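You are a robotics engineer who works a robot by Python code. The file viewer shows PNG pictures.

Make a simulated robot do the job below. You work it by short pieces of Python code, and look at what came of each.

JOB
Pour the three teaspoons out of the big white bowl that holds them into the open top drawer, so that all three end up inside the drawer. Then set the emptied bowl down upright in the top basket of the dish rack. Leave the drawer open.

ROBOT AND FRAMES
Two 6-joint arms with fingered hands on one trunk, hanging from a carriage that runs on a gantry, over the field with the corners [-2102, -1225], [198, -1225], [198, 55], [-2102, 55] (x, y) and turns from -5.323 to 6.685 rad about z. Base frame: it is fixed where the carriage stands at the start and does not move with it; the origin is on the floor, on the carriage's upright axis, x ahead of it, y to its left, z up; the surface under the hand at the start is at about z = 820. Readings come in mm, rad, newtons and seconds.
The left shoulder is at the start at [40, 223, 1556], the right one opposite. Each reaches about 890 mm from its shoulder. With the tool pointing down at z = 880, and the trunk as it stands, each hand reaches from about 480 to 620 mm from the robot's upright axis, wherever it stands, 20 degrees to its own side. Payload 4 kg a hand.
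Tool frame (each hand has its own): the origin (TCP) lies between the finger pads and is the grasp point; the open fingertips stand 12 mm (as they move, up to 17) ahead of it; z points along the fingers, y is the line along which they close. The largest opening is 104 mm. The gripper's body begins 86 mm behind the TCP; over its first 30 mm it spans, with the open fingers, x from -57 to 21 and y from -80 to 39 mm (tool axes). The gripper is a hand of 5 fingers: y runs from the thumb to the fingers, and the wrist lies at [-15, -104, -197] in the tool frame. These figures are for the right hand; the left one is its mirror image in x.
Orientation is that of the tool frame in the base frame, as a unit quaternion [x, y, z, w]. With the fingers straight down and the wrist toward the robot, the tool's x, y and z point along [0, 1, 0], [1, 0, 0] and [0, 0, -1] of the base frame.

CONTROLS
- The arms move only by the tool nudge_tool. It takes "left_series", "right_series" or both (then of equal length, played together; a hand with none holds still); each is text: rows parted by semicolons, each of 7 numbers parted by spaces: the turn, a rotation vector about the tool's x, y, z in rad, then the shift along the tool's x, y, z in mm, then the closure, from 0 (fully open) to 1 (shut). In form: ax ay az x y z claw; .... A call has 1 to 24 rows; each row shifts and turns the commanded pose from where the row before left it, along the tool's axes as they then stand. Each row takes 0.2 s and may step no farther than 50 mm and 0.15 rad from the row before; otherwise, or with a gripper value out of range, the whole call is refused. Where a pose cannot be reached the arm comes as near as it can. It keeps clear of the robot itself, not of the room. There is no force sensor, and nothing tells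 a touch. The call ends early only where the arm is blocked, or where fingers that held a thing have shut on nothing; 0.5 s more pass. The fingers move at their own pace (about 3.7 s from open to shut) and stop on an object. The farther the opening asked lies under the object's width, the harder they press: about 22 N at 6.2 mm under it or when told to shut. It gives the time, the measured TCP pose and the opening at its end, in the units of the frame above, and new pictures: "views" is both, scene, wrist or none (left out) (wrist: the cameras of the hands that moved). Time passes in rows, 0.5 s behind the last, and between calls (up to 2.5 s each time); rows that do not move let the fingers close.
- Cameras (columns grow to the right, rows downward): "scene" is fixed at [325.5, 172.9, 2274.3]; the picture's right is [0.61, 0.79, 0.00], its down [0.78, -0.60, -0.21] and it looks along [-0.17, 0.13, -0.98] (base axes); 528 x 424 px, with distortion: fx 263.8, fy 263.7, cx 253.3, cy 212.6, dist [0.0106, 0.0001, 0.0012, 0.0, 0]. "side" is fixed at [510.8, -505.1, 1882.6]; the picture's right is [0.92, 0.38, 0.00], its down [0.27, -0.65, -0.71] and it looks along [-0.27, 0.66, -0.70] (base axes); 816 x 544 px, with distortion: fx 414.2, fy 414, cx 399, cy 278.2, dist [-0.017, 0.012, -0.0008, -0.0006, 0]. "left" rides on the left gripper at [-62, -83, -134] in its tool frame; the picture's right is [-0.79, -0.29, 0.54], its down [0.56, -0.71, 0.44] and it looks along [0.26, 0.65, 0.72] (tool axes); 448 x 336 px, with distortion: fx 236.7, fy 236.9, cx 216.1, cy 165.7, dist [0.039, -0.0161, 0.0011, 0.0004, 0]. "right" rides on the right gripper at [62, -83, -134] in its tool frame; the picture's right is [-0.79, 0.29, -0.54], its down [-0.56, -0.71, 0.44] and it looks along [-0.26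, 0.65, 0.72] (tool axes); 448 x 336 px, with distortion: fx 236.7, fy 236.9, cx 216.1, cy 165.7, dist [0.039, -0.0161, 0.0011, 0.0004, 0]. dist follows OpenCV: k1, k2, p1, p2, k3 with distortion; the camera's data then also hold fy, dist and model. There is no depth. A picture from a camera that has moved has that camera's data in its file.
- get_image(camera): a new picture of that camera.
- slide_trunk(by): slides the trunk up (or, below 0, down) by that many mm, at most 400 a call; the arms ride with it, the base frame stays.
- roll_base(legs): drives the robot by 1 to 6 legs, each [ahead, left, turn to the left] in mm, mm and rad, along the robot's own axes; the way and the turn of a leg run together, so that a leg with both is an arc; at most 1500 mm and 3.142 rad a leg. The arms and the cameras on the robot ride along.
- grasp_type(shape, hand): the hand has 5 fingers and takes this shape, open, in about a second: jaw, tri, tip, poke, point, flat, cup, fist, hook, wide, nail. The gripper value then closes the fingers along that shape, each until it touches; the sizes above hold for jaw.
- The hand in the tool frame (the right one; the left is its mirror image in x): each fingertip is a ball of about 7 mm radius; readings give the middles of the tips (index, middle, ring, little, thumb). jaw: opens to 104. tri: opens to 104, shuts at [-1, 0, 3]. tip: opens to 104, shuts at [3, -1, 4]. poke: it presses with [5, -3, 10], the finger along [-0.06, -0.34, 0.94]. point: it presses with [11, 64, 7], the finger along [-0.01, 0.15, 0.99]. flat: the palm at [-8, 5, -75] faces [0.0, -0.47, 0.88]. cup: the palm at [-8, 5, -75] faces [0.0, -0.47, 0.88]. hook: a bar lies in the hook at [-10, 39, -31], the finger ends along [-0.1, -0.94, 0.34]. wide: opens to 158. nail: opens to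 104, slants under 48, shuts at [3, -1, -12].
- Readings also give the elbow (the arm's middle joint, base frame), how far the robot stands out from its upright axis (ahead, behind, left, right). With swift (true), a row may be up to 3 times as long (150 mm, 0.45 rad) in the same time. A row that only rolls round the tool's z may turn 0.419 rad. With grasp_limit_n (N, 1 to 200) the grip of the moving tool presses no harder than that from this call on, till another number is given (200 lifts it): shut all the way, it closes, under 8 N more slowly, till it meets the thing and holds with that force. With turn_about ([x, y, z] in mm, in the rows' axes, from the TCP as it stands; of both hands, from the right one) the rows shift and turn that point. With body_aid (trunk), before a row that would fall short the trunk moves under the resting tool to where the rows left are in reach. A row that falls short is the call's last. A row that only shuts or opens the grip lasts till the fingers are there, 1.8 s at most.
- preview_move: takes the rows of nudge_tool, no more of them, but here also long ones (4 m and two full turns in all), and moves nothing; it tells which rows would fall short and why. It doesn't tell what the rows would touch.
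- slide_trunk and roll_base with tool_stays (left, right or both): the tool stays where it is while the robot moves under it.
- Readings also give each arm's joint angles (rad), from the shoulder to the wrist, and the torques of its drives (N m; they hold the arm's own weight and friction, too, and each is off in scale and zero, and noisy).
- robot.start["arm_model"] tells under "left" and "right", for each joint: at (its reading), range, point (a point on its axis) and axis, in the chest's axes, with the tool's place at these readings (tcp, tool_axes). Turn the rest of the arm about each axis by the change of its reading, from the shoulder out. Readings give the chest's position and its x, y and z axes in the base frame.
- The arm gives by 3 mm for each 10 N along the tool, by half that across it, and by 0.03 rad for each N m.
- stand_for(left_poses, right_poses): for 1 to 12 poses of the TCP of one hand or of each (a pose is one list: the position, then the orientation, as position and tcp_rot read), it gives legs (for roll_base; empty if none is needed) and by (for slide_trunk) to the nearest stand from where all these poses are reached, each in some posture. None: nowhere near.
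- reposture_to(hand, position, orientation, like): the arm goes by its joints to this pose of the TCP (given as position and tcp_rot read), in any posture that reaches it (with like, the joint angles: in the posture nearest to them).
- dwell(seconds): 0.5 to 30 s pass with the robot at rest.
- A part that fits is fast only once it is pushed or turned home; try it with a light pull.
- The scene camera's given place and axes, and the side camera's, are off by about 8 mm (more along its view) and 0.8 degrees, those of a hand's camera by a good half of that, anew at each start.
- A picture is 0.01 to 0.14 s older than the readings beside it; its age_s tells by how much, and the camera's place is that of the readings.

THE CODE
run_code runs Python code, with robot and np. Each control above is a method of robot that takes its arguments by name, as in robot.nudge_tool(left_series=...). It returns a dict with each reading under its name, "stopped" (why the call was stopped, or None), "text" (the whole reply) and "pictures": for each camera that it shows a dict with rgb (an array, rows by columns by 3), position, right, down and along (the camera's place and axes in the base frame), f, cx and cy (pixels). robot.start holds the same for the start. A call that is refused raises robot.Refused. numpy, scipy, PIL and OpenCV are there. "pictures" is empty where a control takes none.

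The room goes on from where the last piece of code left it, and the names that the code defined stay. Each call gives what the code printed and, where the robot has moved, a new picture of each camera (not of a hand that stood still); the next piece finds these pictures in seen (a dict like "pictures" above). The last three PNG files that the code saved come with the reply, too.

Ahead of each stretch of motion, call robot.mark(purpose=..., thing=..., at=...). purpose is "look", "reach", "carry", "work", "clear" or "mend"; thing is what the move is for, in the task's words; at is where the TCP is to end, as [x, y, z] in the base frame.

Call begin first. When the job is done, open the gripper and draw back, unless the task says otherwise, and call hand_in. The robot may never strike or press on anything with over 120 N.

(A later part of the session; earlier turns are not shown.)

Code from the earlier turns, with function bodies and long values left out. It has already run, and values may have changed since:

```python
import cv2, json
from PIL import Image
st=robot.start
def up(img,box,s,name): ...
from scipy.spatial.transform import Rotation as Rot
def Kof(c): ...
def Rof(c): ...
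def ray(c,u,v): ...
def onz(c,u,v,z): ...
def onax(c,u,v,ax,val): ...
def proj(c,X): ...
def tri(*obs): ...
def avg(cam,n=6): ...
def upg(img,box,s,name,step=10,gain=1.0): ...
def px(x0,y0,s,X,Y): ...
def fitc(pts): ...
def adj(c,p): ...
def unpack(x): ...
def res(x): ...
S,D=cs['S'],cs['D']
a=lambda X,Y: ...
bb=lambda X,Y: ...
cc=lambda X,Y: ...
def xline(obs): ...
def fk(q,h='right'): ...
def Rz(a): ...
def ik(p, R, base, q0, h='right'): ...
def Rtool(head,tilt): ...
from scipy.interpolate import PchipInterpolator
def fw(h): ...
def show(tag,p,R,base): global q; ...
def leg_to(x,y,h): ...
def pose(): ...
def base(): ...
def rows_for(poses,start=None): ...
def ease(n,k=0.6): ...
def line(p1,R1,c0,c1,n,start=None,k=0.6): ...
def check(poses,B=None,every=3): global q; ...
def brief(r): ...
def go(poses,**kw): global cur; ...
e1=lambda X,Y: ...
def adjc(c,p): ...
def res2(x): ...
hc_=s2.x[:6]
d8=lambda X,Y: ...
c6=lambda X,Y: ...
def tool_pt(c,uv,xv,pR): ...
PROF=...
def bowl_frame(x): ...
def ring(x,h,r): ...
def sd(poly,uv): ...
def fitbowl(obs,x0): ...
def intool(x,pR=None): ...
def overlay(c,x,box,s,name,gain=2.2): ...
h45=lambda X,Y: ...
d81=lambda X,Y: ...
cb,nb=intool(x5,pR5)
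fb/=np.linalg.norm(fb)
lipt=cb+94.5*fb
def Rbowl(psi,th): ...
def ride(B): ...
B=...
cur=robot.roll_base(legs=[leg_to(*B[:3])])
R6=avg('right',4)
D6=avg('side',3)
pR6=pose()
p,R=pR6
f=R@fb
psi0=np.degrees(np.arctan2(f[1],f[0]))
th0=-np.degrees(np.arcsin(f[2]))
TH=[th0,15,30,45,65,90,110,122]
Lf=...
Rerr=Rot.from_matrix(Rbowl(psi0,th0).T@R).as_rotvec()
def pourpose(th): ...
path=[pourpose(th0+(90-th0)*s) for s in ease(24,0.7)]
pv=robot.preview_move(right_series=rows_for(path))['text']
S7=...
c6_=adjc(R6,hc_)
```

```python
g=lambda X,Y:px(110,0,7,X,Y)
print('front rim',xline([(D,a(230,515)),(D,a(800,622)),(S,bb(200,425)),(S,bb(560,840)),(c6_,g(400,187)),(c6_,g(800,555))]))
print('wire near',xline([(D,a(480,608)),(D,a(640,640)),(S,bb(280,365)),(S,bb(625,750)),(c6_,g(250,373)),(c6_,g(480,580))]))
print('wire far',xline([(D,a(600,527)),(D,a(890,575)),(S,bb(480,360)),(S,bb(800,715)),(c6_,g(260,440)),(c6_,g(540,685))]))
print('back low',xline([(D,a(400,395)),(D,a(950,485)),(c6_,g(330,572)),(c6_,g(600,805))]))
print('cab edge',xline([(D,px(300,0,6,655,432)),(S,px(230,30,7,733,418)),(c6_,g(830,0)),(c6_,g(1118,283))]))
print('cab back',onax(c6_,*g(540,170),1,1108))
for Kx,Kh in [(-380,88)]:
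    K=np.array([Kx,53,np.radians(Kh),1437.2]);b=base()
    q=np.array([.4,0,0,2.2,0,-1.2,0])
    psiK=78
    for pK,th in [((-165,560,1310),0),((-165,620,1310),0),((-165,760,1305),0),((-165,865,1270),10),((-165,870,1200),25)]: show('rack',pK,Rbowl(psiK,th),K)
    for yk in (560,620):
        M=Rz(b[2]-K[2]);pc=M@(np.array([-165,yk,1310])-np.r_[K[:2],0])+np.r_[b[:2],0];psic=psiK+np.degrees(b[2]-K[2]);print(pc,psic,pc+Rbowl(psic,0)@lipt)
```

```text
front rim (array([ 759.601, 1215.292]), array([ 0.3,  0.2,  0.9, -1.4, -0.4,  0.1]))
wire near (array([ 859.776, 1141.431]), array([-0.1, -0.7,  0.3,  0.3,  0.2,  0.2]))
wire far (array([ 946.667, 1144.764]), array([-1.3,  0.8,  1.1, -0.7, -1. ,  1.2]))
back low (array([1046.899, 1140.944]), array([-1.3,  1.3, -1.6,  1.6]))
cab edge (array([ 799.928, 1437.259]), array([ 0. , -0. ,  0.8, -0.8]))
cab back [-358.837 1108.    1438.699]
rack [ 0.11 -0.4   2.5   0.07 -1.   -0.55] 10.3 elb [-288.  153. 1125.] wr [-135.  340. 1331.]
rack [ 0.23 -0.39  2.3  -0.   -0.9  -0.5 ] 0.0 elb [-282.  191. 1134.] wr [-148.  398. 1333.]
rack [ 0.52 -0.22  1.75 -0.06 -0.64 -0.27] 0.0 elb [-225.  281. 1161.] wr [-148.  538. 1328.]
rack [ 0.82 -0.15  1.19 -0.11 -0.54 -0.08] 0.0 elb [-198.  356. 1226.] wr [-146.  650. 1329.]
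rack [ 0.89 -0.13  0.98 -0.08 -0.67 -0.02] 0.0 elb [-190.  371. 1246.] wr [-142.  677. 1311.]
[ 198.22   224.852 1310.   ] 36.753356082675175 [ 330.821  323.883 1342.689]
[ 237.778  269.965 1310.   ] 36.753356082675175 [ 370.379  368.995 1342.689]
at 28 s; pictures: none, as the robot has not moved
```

```python
K=np.array([-415,53,np.radians(88),1437.2]);b=base();psiK=78
M=Rz(b[2]-K[2]);pc=M@(np.array([-165,610,1312])-np.r_[K[:2],0])+np.r_[b[:2],0];psic=psiK+np.degrees(b[2]-K[2]);print(pc,psic)
p0,R=pose();Rerr=Rot.from_matrix(Rbowl(72,90).T@R).as_rotvec()
tt=[0,1,3,6,12,18,22,24]
Pf=PchipInterpolator(tt,[p0,p0+[-1,-4,6],p0+[-5,-18,36],p0+[-5,-28,105],[150,145,1110],[222,205,1255],pc+[-6,-6,-7],pc])
Tf=PchipInterpolator([0,4,6,9,14,19,22,24],[90,90,85,69,38,11,2,0])
path=[]
for i in range(1,25):
    th=float(Tf(i));s=1-th/90
    path.append((Pf(i),Rbowl(72+(psic-72)*s,th)@Rot.from_rotvec(Rerr*(1-i/24)).as_matrix(),1))
check(path)
pv=robot.preview_move(right_series=rows_for(path))['text'];print(pv)
if 'every row' in pv:
    robot.mark(purpose='carry',thing='emptied bowl to the top basket of the dish rack',at=[-165,870,1200])
    go(path)
    R8=avg('right',4);D8=avg('side',3);S8=avg('scene',3)
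    upg(R8['rgb'],(100,60,330,290),4.5,'a.png',gain=2.2)
    upg(D8['rgb'],(260,160,540,470),3.5,'b.png',gain=1.4)
    upg(S8['rgb'],(160,160,340,310),6,'c.png',gain=1.4)
```

```text
[ 257.501  239.371 1312.   ] 36.753356082675175
0 [112. 139. 862.] [ 0.17 -0.1   1.45  0.15 -1.66 -0.53] 0.0 elb [ -74.  -50. 1105.] wr [ 179.  140. 1075.]
3 [108. 120. 912.] [ 0.12 -0.1   1.67  0.16 -1.83 -0.5 ] 0.0 elb [ -83.  -63. 1101.] wr [ 175.  122. 1126.]
6 [109. 116. 985.] [ 0.06 -0.05  2.01  0.28 -1.93 -0.39] 0.0 elb [ -85.  -89. 1096.] wr [ 163.   81. 1199.]
9 [ 131.  131. 1060.] [ 0.01  0.07  2.29  0.44 -1.79 -0.2 ] 0.0 elb [ -67. -132. 1094.] wr [ 150.   33. 1260.]
12 [ 160.  153. 1136.] [-0.02  0.14  2.45  0.42 -1.55 -0.09] 0.0 elb [ -58. -154. 1096.] wr [ 130.    4. 1300.]
15 [ 199.  185. 1214.] [ 0.06  0.05  2.48  0.27 -1.36 -0.12] 0.0 elb [ -61. -111. 1096.] wr [ 121.    9. 1328.]
18 [ 231.  213. 1271.] [ 0.14 -0.1   2.43  0.13 -1.13 -0.24] 0.0 elb [ -80.  -59. 1102.] wr [ 118.   31. 1334.]
21 [ 252.  233. 1305.] [ 0.19 -0.18  2.36  0.06 -0.96 -0.32] 0.0 elb [ -87.  -28. 1111.] wr [ 121.   54. 1335.]
23 [ 258.  239. 1312.] [ 0.21 -0.19  2.33  0.04 -0.92 -0.33] 0.0 elb [ -87.  -21. 1113.] wr [ 124.   61. 1335.]
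every row is in reach
right fingertips at the last pose, as now bent (base frame): [[257.0, 252.0, 1317.0], [268.0, 240.0, 1315.0], [278.0, 229.0, 1320.0], [287.0, 210.0, 1335.0], [256.0, 240.0, 1306.0]]
stopped None
clock 33.4
right_position [256.0, 241.3, 1311.6]
right_tcp_rot [0.275, 0.837, 0.423, 0.212]
right_opening 0.0
right_fingertips [[6.3, 8.5, 4.1], [-10.5, 3.9, 3.8], [-25.6, 5.8, 1.4], [-46.6, 12.8, -12.3], [-0.5, -7.0, 2.9]]
right_joint angles [0.218, -0.199, 0.0, 2.334, 0.035, -0.934, -0.337]
right_joint torques [13.27, -3.09, 0.33, 8.08, -0.44, 2.67, 0.09]
robot x, y, heading [-297.7, -14.6, 0.816]
chest position [-298.4, -12.9, 1437.2]
err [-1.5  1.9 -0.4] [ 0.009 -0.003 -0.001]
at 33 s; pictures: scene, right, side, a.png, b.png, c.png
```

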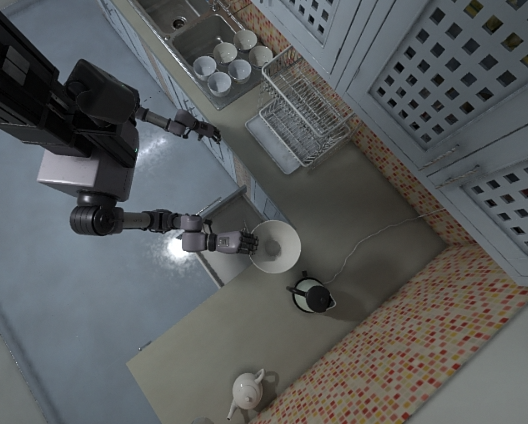

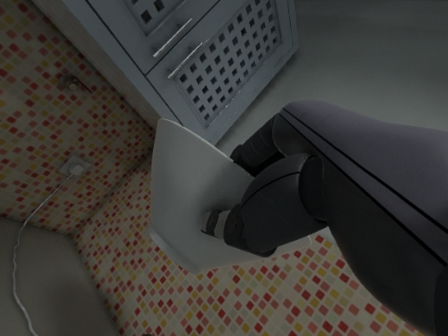

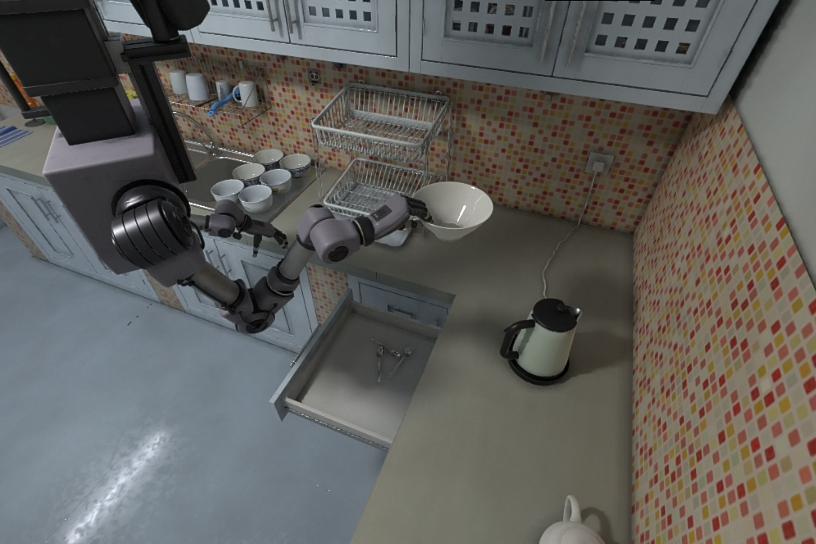

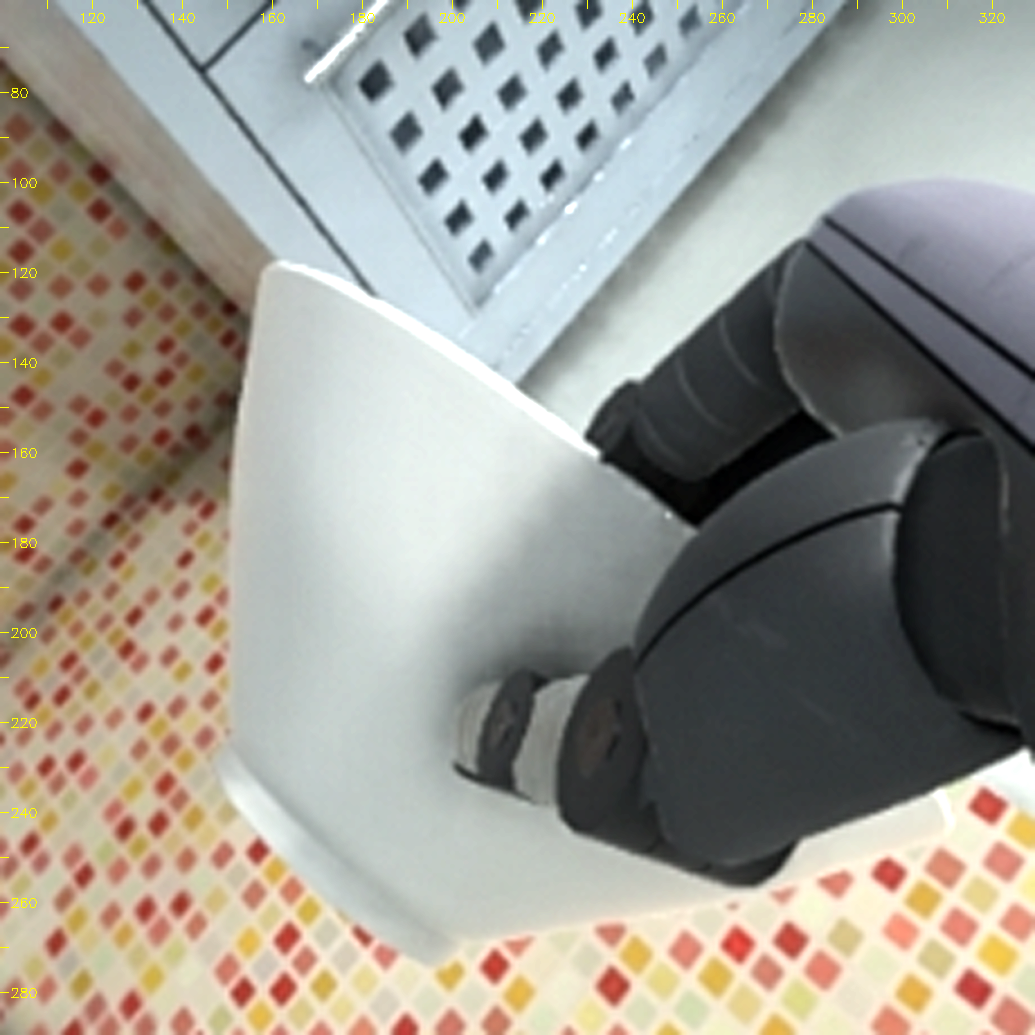

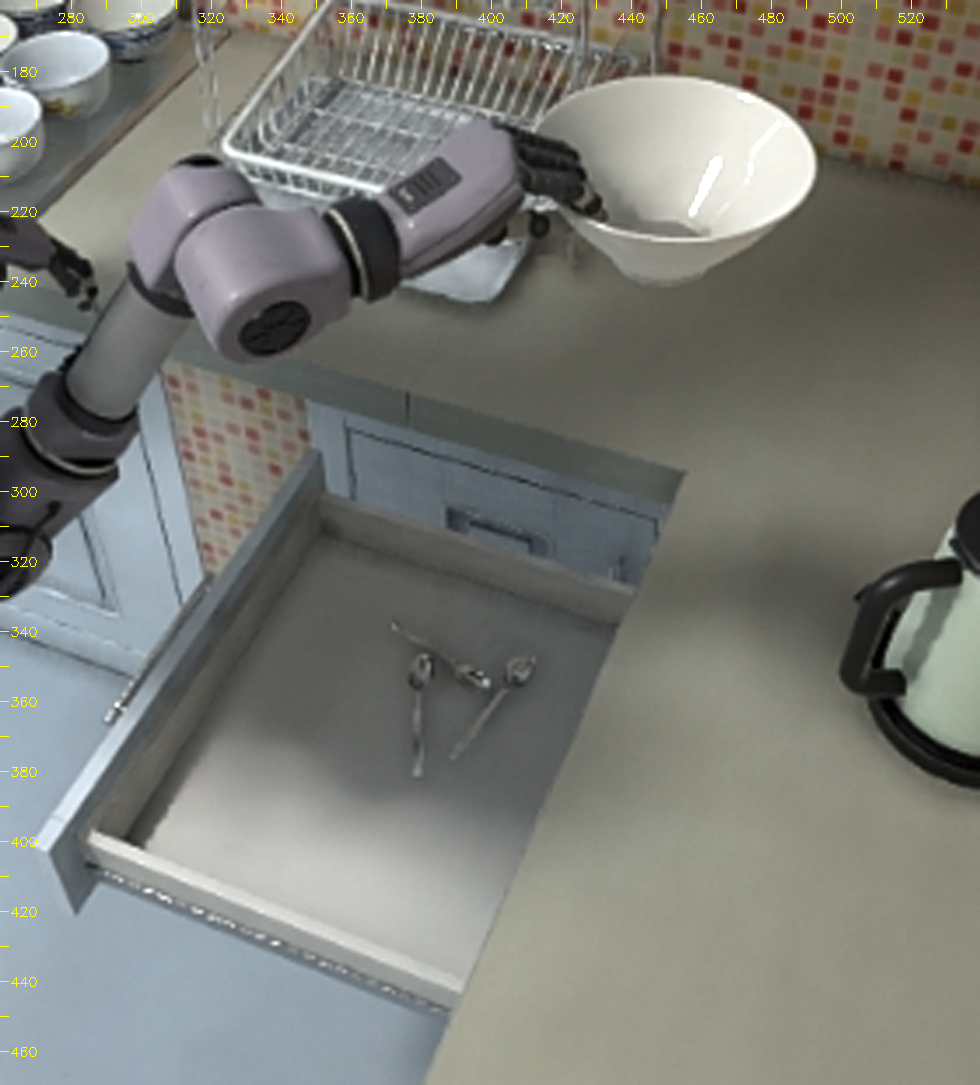

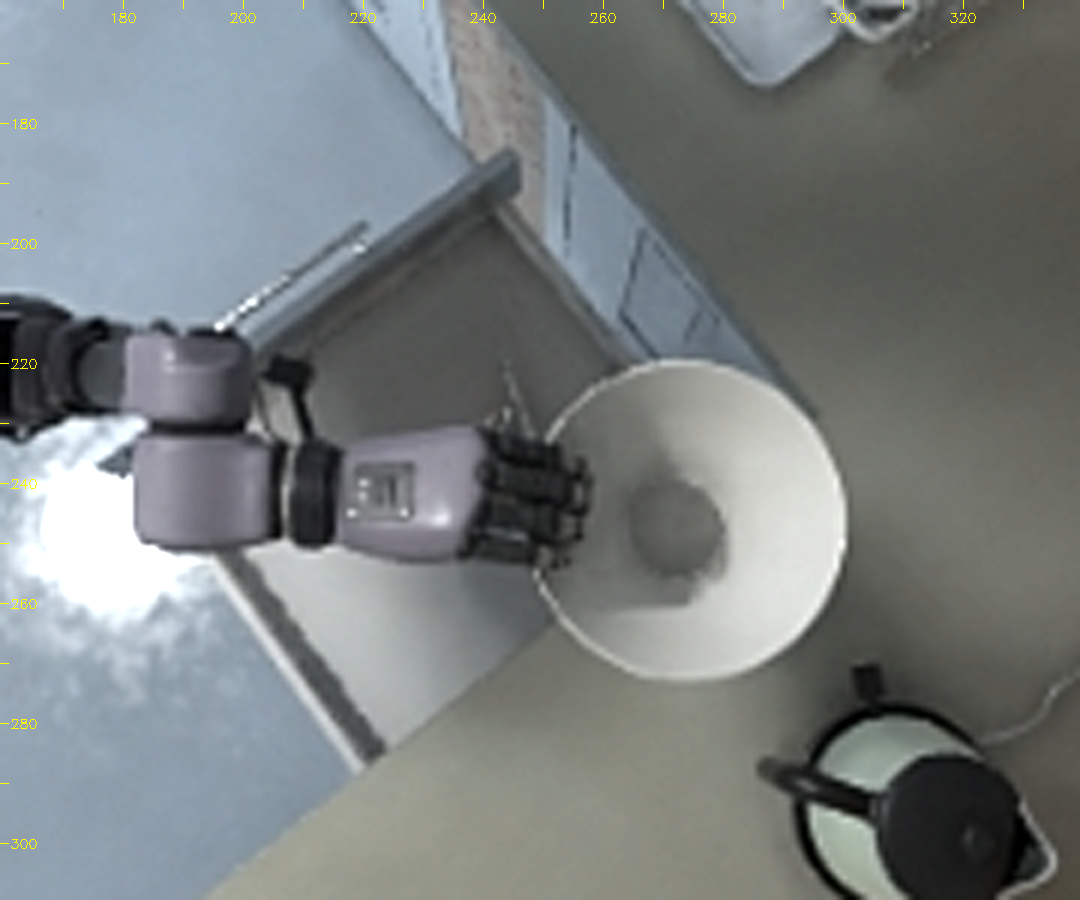

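```python
cur=robot.roll_base(legs=[leg_to(*K[:3])]);brief(cur)
R9=avg('right',4);D9=avg('side',4);S9=avg('scene',4)
upg(R9['rgb'],(0,0,448,336),2.5,'a.png',step=20,gain=1.6)
upg(D9['rgb'],(260,60,460,200),6,'b.png',gain=1.3)
upg(S9['rgb'],(200,30,370,190),6,'c.png',gain=1.3)
```

```text
stopped None
clock 36.1
right_position [-161.7, 607.6, 1311.4]
right_tcp_rot [-0.038, 0.88, 0.471, 0.051]
right_opening 0.0
right_fingertips [[6.3, 8.5, 4.1], [-10.6, 4.7, 4.0], [-26.0, 6.1, 1.0], [-45.6, 13.9, -13.2], [-0.5, -7.0, 2.9]]
right_joint angles [0.216, -0.188, 0.0, 2.332, 0.044, -0.929, -0.335]
right_joint torques [13.02, -1.97, 0.41, 8.42, -0.41, 2.81, 0.14]
robot x, y, heading [-412.7, 50.8, 1.53]
chest position [-415.1, 51.9, 1436.5]
at 36 s; pictures: scene, right, left, side, a.png, b.png, c.png
```

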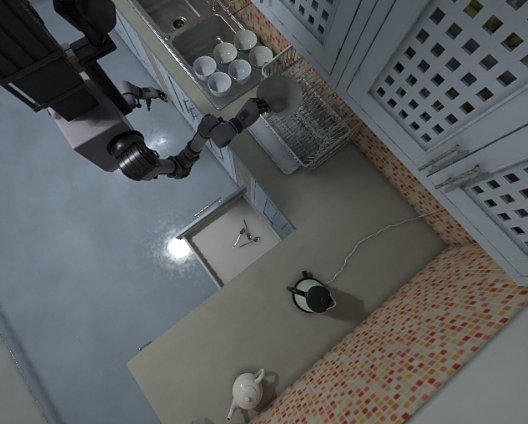

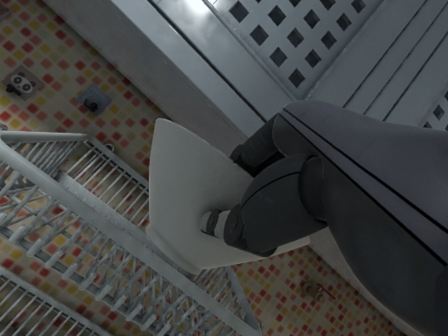

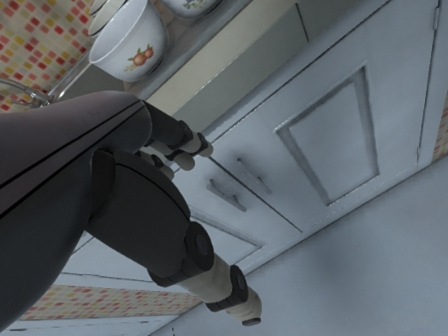

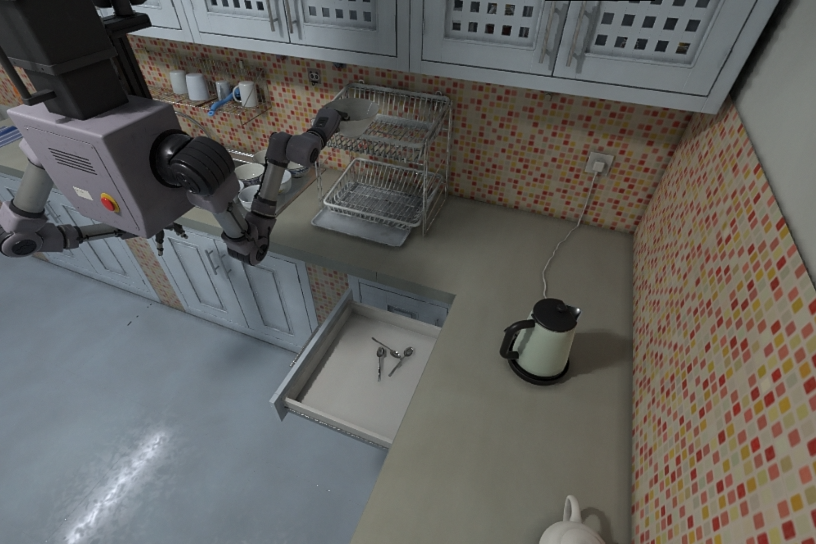

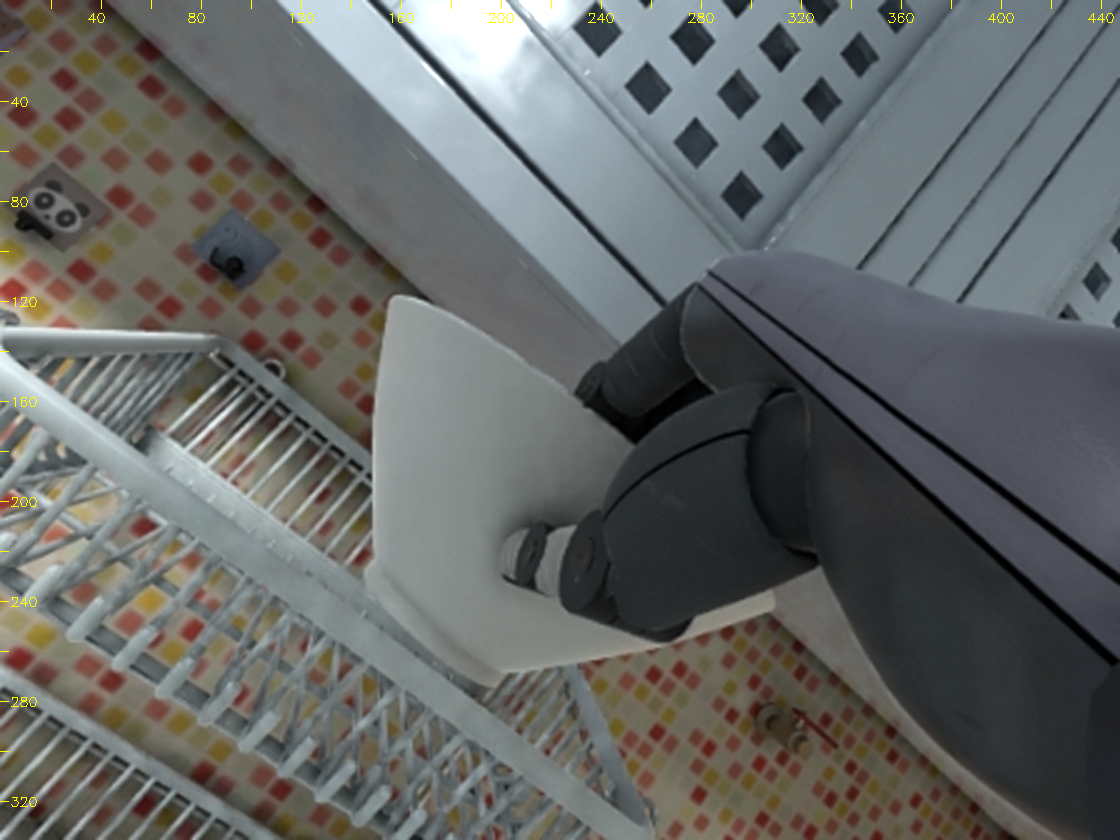

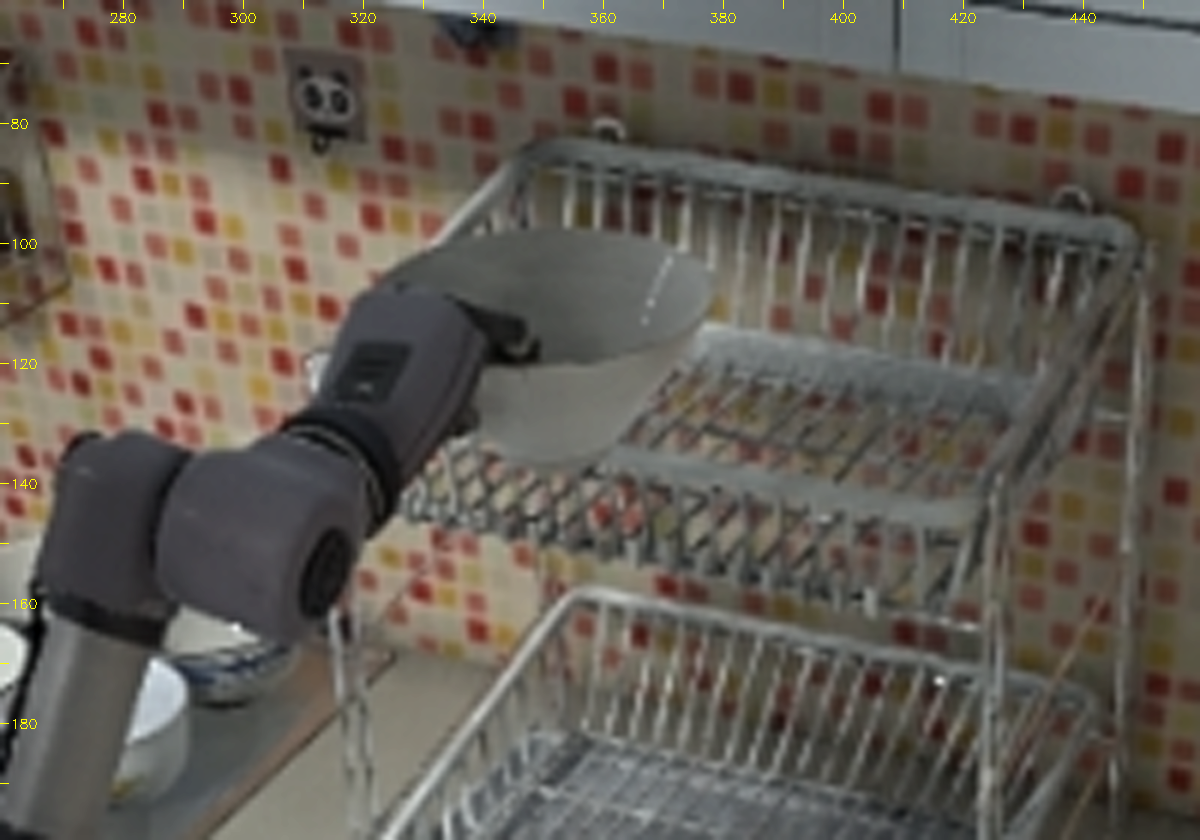

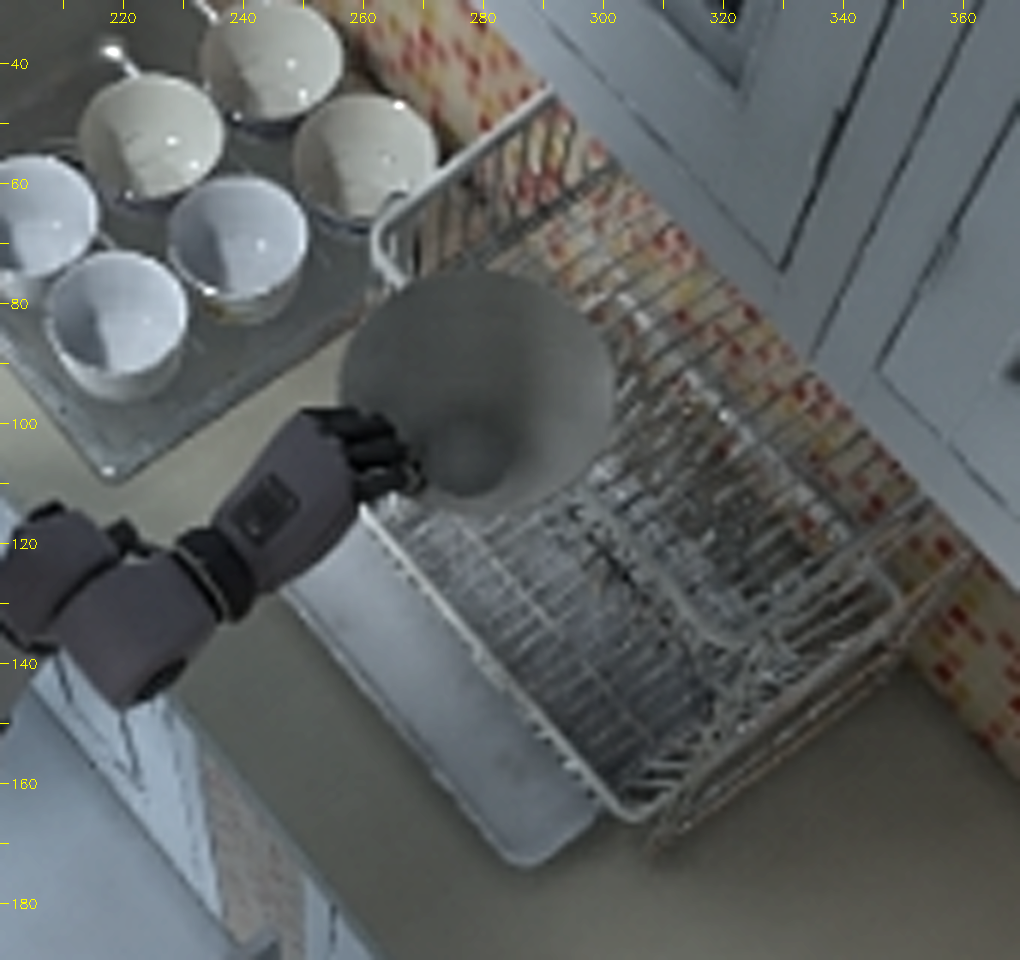

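```python
c9=adjc(R9,hc_);pR9=pose()
def drawlines(c,box,s,name,gain=1.6,x=None):
    x0,y0,x1,y1=box
    im=np.clip(cv2.resize(c['rgb'][y0:y1,x0:x1],None,fx=s,fy=s,interpolation=cv2.INTER_CUBIC)*gain,0,255).astype(np.uint8)
    for (y,z),col in [((759.6,1215.3),(255,0,0)),((860,1141.4),(0,255,0)),((947,1144.7),(0,255,255)),((1047,1141),(255,255,0)),((800,1437),(255,0,255))]:
        Xs=np.array([[xx,y,z] for xx in range(-340,41,10)],float)
        Xs=Xs[((Xs-c['position'])@c['along'])>0.55*np.linalg.norm(Xs-c['position'],axis=1)]
        if len(Xs):
            for u,v in proj(c,Xs): cv2.circle(im,(int((u-x0+.5)*s),int((v-y0+.5)*s)),2,col,-1)
    if x is not None:
        for h,r in PROF[[0,10]]:
            for u,v in proj(c,ring(x,h,r))[::2]: cv2.circle(im,(int((u-x0+.5)*s),int((v-y0+.5)*s)),1,(0,0,255),-1)
    Image.fromarray(im).save(name)
def xnow(cb=cb,nb=nb):
    p,R=pose();n=R@nb;v=np.cross([0,0,1],n);v=v/np.linalg.norm(v)*np.arccos(n[2]);return np.r_[p+R@cb,v[:2]]
drawlines(c9,(0,0,448,336),2.5,'a.png',x=xnow())
pL=(np.array(st['left_position']),Rot.from_quat(st['left_tcp_rot']).as_matrix())
for n,uv in [('tip',(255,690)),('IP',(272,660)),('MCP',(300,585)),('thbase',(365,480)),('edge thumb',(305,490)),('palm edge',(330,450)),('palm edge2',(250,355)),('ring',(180,320)),('knuckle',(665,430)),('back',(430,230))]:
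    print(n,tool_pt(D,px(390,220,12,*uv),0,pL).round(), tool_pt(D,px(390,220,12,*uv),15,pL).round())
upg(D8['rgb'],(340,175,450,260),10,'b.png',gain=1.6)
```

```text
tip [  0. -59.   6.] [ 15. -65.  21.]
IP [  0. -54.  -7.] [ 15. -60.   9.]
MCP [ -0. -47. -36.] [ 15. -53. -21.]
thbase [  0. -31. -77.] [ 15. -36. -63.]
edge thumb [ -0. -47. -69.] [ 15. -52. -54.]
palm edge [  0. -41. -84.] [ 15. -46. -70.]
palm edge2 [   0.  -62. -108.] [ 15. -68. -95.]
ring [   0.  -81. -114.] [  15.  -87. -100.]
knuckle [   0.   44. -119.] [  15.   40. -105.]
back [   0.  -17. -161.] [  15.  -22. -149.]
at 36 s; pictures: a.png, b.png
```

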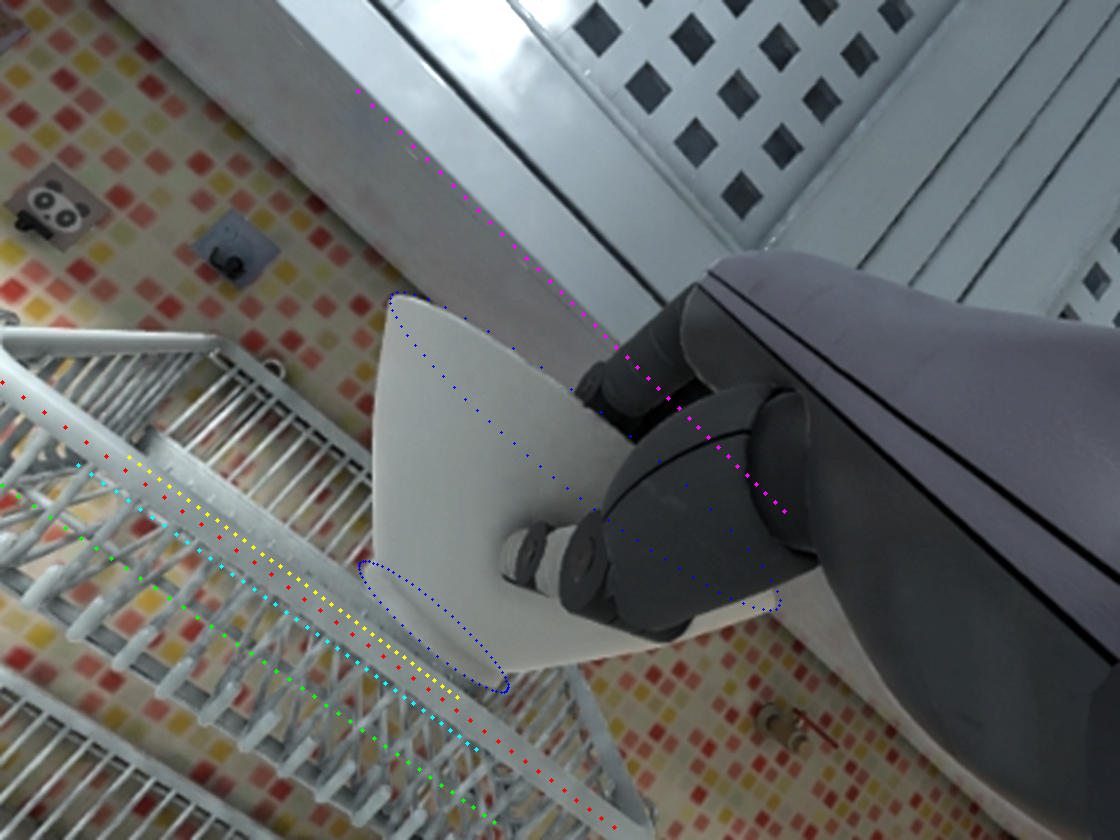

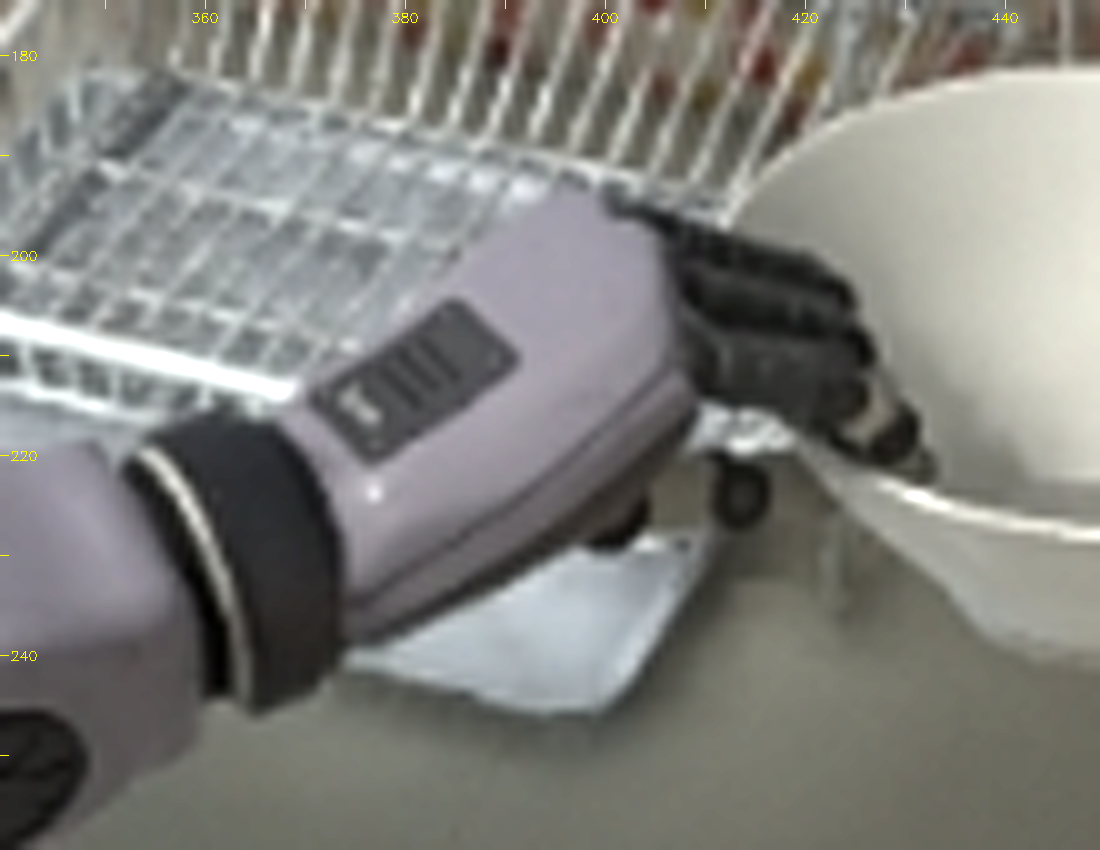

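```python
HP=np.array([[0,-30,0],[0,-48,-15],[0,-58,-38],[0,-52,-70],[-20,-45,-84],[-20,-62,-108],[-15,-81,-114],[-15,-100,-140],[62,-100,-122],[-15,-140,-170],[15,39,-86],[-55,39,-86],[-15,-68,-224],[-70,-68,-224]],float)
def clear(path):
    for i,(p,R,c) in enumerate(path):
        W=HP@R.T+p
        seg=np.vstack([np.linspace(W[j],W[j+1],8) for j in range(9)])
        n=R@nb;v=np.cross([0,0,1],n);v=v/max(1e-9,np.linalg.norm(v))*np.arccos(min(1,n[2]));x=np.r_[p+R@cb,v[:2]]
        Bp=np.vstack([ring(x,*pr) for pr in PROF])
        dr=lambda A:(np.hypot(A[:,1]-760,A[:,2]-1217).min()-10).round()
        print(i,p.round(),'hand-rim',dr(seg),'bowl-rim',dr(Bp),'bowl low',Bp[:,2].min().round(),'ymax',Bp[:,1].max().round(),'top',W[:,2].max().round())
p0,R=pose();Rfin=Rtool(90,35);Rmid=Rbowl(76,13)
r0=Rot.from_matrix(Rfin.T@R).as_rotvec();rm=Rot.from_matrix(Rfin.T@Rmid).as_rotvec();print(r0,rm)
Pf=PchipInterpolator([0,1,3,8,12,15,18,21,24],[p0,p0+[0,9,0],p0+[0,48,0],[-162,775,1308],[-163,850,1283],[-164,876,1252],[-164,878,1229],[-164,873,1216],[-163,868,1209]])
Rf=PchipInterpolator([0,6,15,18,24],[r0,r0,rm*1.1,rm*.9,np.zeros(3)])
path=[(Pf(i),Rfin@Rot.from_rotvec(Rf(i)).as_matrix(),1) for i in range(1,25)]
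clear(path);check(path,every=6)
print(robot.preview_move(right_series=rows_for(path))['text'])
```

```text
[-0.371 -0.075 -0.104] [-0.158 -0.046 -0.047]
0 [-162.  617. 1311.] hand-rim 165.0 bowl-rim 47.0 bowl low 1260.0 ymax 781.0 top 1398.0
1 [-162.  634. 1311.] hand-rim 149.0 bowl-rim 37.0 bowl low 1260.0 ymax 798.0 top 1398.0
2 [-162.  656. 1311.] hand-rim 130.0 bowl-rim 33.0 bowl low 1260.0 ymax 820.0 top 1398.0
3 [-162.  678. 1311.] hand-rim 110.0 bowl-rim 33.0 bowl low 1260.0 ymax 842.0 top 1398.0
4 [-162.  703. 1311.] hand-rim 91.0 bowl-rim 32.0 bowl low 1259.0 ymax 867.0 top 1397.0
5 [-162.  728. 1310.] hand-rim 74.0 bowl-rim 32.0 bowl low 1258.0 ymax 892.0 top 1397.0
6 [-162.  753. 1309.] hand-rim 62.0 bowl-rim 38.0 bowl low 1257.0 ymax 917.0 top 1396.0
7 [-162.  775. 1308.] hand-rim 55.0 bowl-rim 50.0 bowl low 1254.0 ymax 940.0 top 1395.0
8 [-162.  796. 1305.] hand-rim 48.0 bowl-rim 65.0 bowl low 1249.0 ymax 961.0 top 1393.0
9 [-162.  817. 1299.] hand-rim 45.0 bowl-rim 80.0 bowl low 1240.0 ymax 983.0 top 1389.0
10 [-163.  836. 1291.] hand-rim 44.0 bowl-rim 90.0 bowl low 1229.0 ymax 1002.0 top 1387.0
11 [-163.  850. 1283.] hand-rim 43.0 bowl-rim 96.0 bowl low 1218.0 ymax 1016.0 top 1385.0
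12 [-163.  862. 1273.] hand-rim 42.0 bowl-rim 101.0 bowl low 1205.0 ymax 1028.0 top 1381.0
13 [-164.  871. 1262.] hand-rim 43.0 bowl-rim 105.0 bowl low 1192.0 ymax 1038.0 top 1374.0
14 [-164.  876. 1252.] hand-rim 42.0 bowl-rim 105.0 bowl low 1180.0 ymax 1042.0 top 1367.0
15 [-164.  877. 1243.] hand-rim 38.0 bowl-rim 103.0 bowl low 1170.0 ymax 1043.0 top 1361.0
16 [-164.  878. 1235.] hand-rim 35.0 bowl-rim 101.0 bowl low 1161.0 ymax 1044.0 top 1354.0
17 [-164.  878. 1229.] hand-rim 32.0 bowl-rim 100.0 bowl low 1154.0 ymax 1044.0 top 1350.0
18 [-164.  877. 1224.] hand-rim 29.0 bowl-rim 98.0 bowl low 1147.0 ymax 1043.0 top 1348.0
19 [-164.  875. 1219.] hand-rim 26.0 bowl-rim 95.0 bowl low 1141.0 ymax 1041.0 top 1346.0
20 [-164.  873. 1216.] hand-rim 24.0 bowl-rim 93.0 bowl low 1135.0 ymax 1038.0 top 1347.0
21 [-164.  871. 1213.] hand-rim 23.0 bowl-rim 91.0 bowl low 1130.0 ymax 1036.0 top 1348.0
22 [-163.  870. 1211.] hand-rim 22.0 bowl-rim 90.0 bowl low 1125.0 ymax 1034.0 top 1350.0
23 [-163.  868. 1209.] hand-rim 21.0 bowl-rim 88.0 bowl low 1120.0 ymax 1031.0 top 1353.0
0 [-162.  617. 1311.] [ 0.24 -0.19  2.3   0.04 -0.92 -0.34] 0.0 elb [-250.  193. 1115.] wr [-145.  395. 1336.]
6 [-162.  753. 1309.] [ 0.53 -0.12  1.79  0.01 -0.69 -0.24] 0.0 elb [-223.  281. 1156.] wr [-146.  531. 1335.]
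12 [-163.  862. 1273.] [ 0.82 -0.1   1.19 -0.07 -0.55 -0.09] 0.0 elb [-211.  354. 1225.] wr [-151.  646. 1332.]
18 [-164.  877. 1224.] [ 0.86 -0.09  1.   -0.1  -0.48 -0.02] 0.0 elb [-209.  363. 1237.] wr [-152.  667. 1300.]
23 [-163.  868. 1209.] [ 0.88 -0.09  1.01 -0.07 -0.63  0.01] 0.0 elb [-206.  366. 1242.] wr [-148.  669. 1311.]
every row is in reach
right fingertips at the last pose, as now bent (base frame): [[-169.0, 879.0, 1212.0], [-153.0, 875.0, 1210.0], [-137.0, 874.0, 1213.0], [-117.0, 873.0, 1229.0], [-163.0, 865.0, 1204.0]]
at 36 s; pictures: scene, side
```

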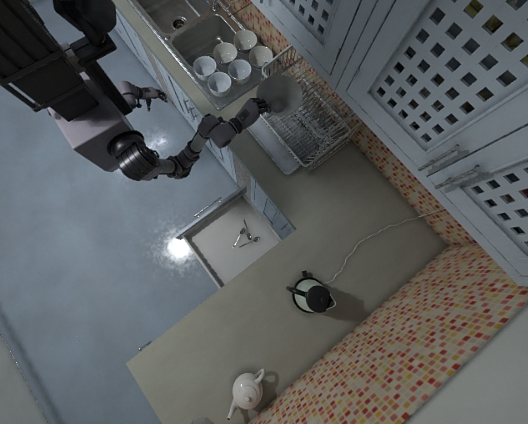

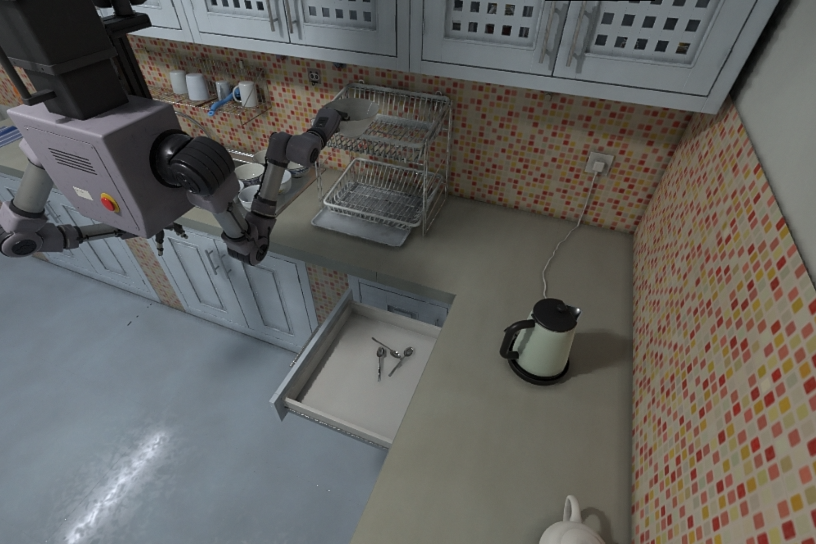

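```python
robot.mark(purpose='carry',thing='emptied bowl to the top basket of the dish rack',at=[-163,866,1201])
go(path)
R10=avg('right',4);D10=avg('side',4);S10=avg('scene',4)
upg(R10['rgb'],(100,60,330,290),4.5,'a.png',gain=2.0)
upg(D10['rgb'],(300,70,460,170),7,'b.png',gain=1.6)
upg(S10['rgb'],(230,30,370,170),7,'c.png',gain=1.5)
```

```text
stopped None
clock 41.3
right_position [-162.3, 869.8, 1211.6]
right_tcp_rot [-0.002, 0.951, 0.308, 0.001]
right_opening 0.0
right_fingertips [[6.1, 6.8, 3.6], [-10.8, 4.9, 3.8], [-26.3, 4.5, -0.4], [-45.4, 13.5, -12.3], [-1.3, -7.7, 3.9]]
right_joint angles [0.874, -0.082, 0.0, 1.016, -0.063, -0.621, 0.003]
right_joint torques [22.91, -1.57, 0.41, 9.13, -1.05, 1.69, 0.1]
robot x, y, heading [-412.8, 50.8, 1.532]
chest position [-415.1, 52.2, 1436.4]
err [0.7 1.8 2.6] [-0.016 -0.001 -0.004]
at 41 s; pictures: scene, right, side, a.png, b.png, c.png
```

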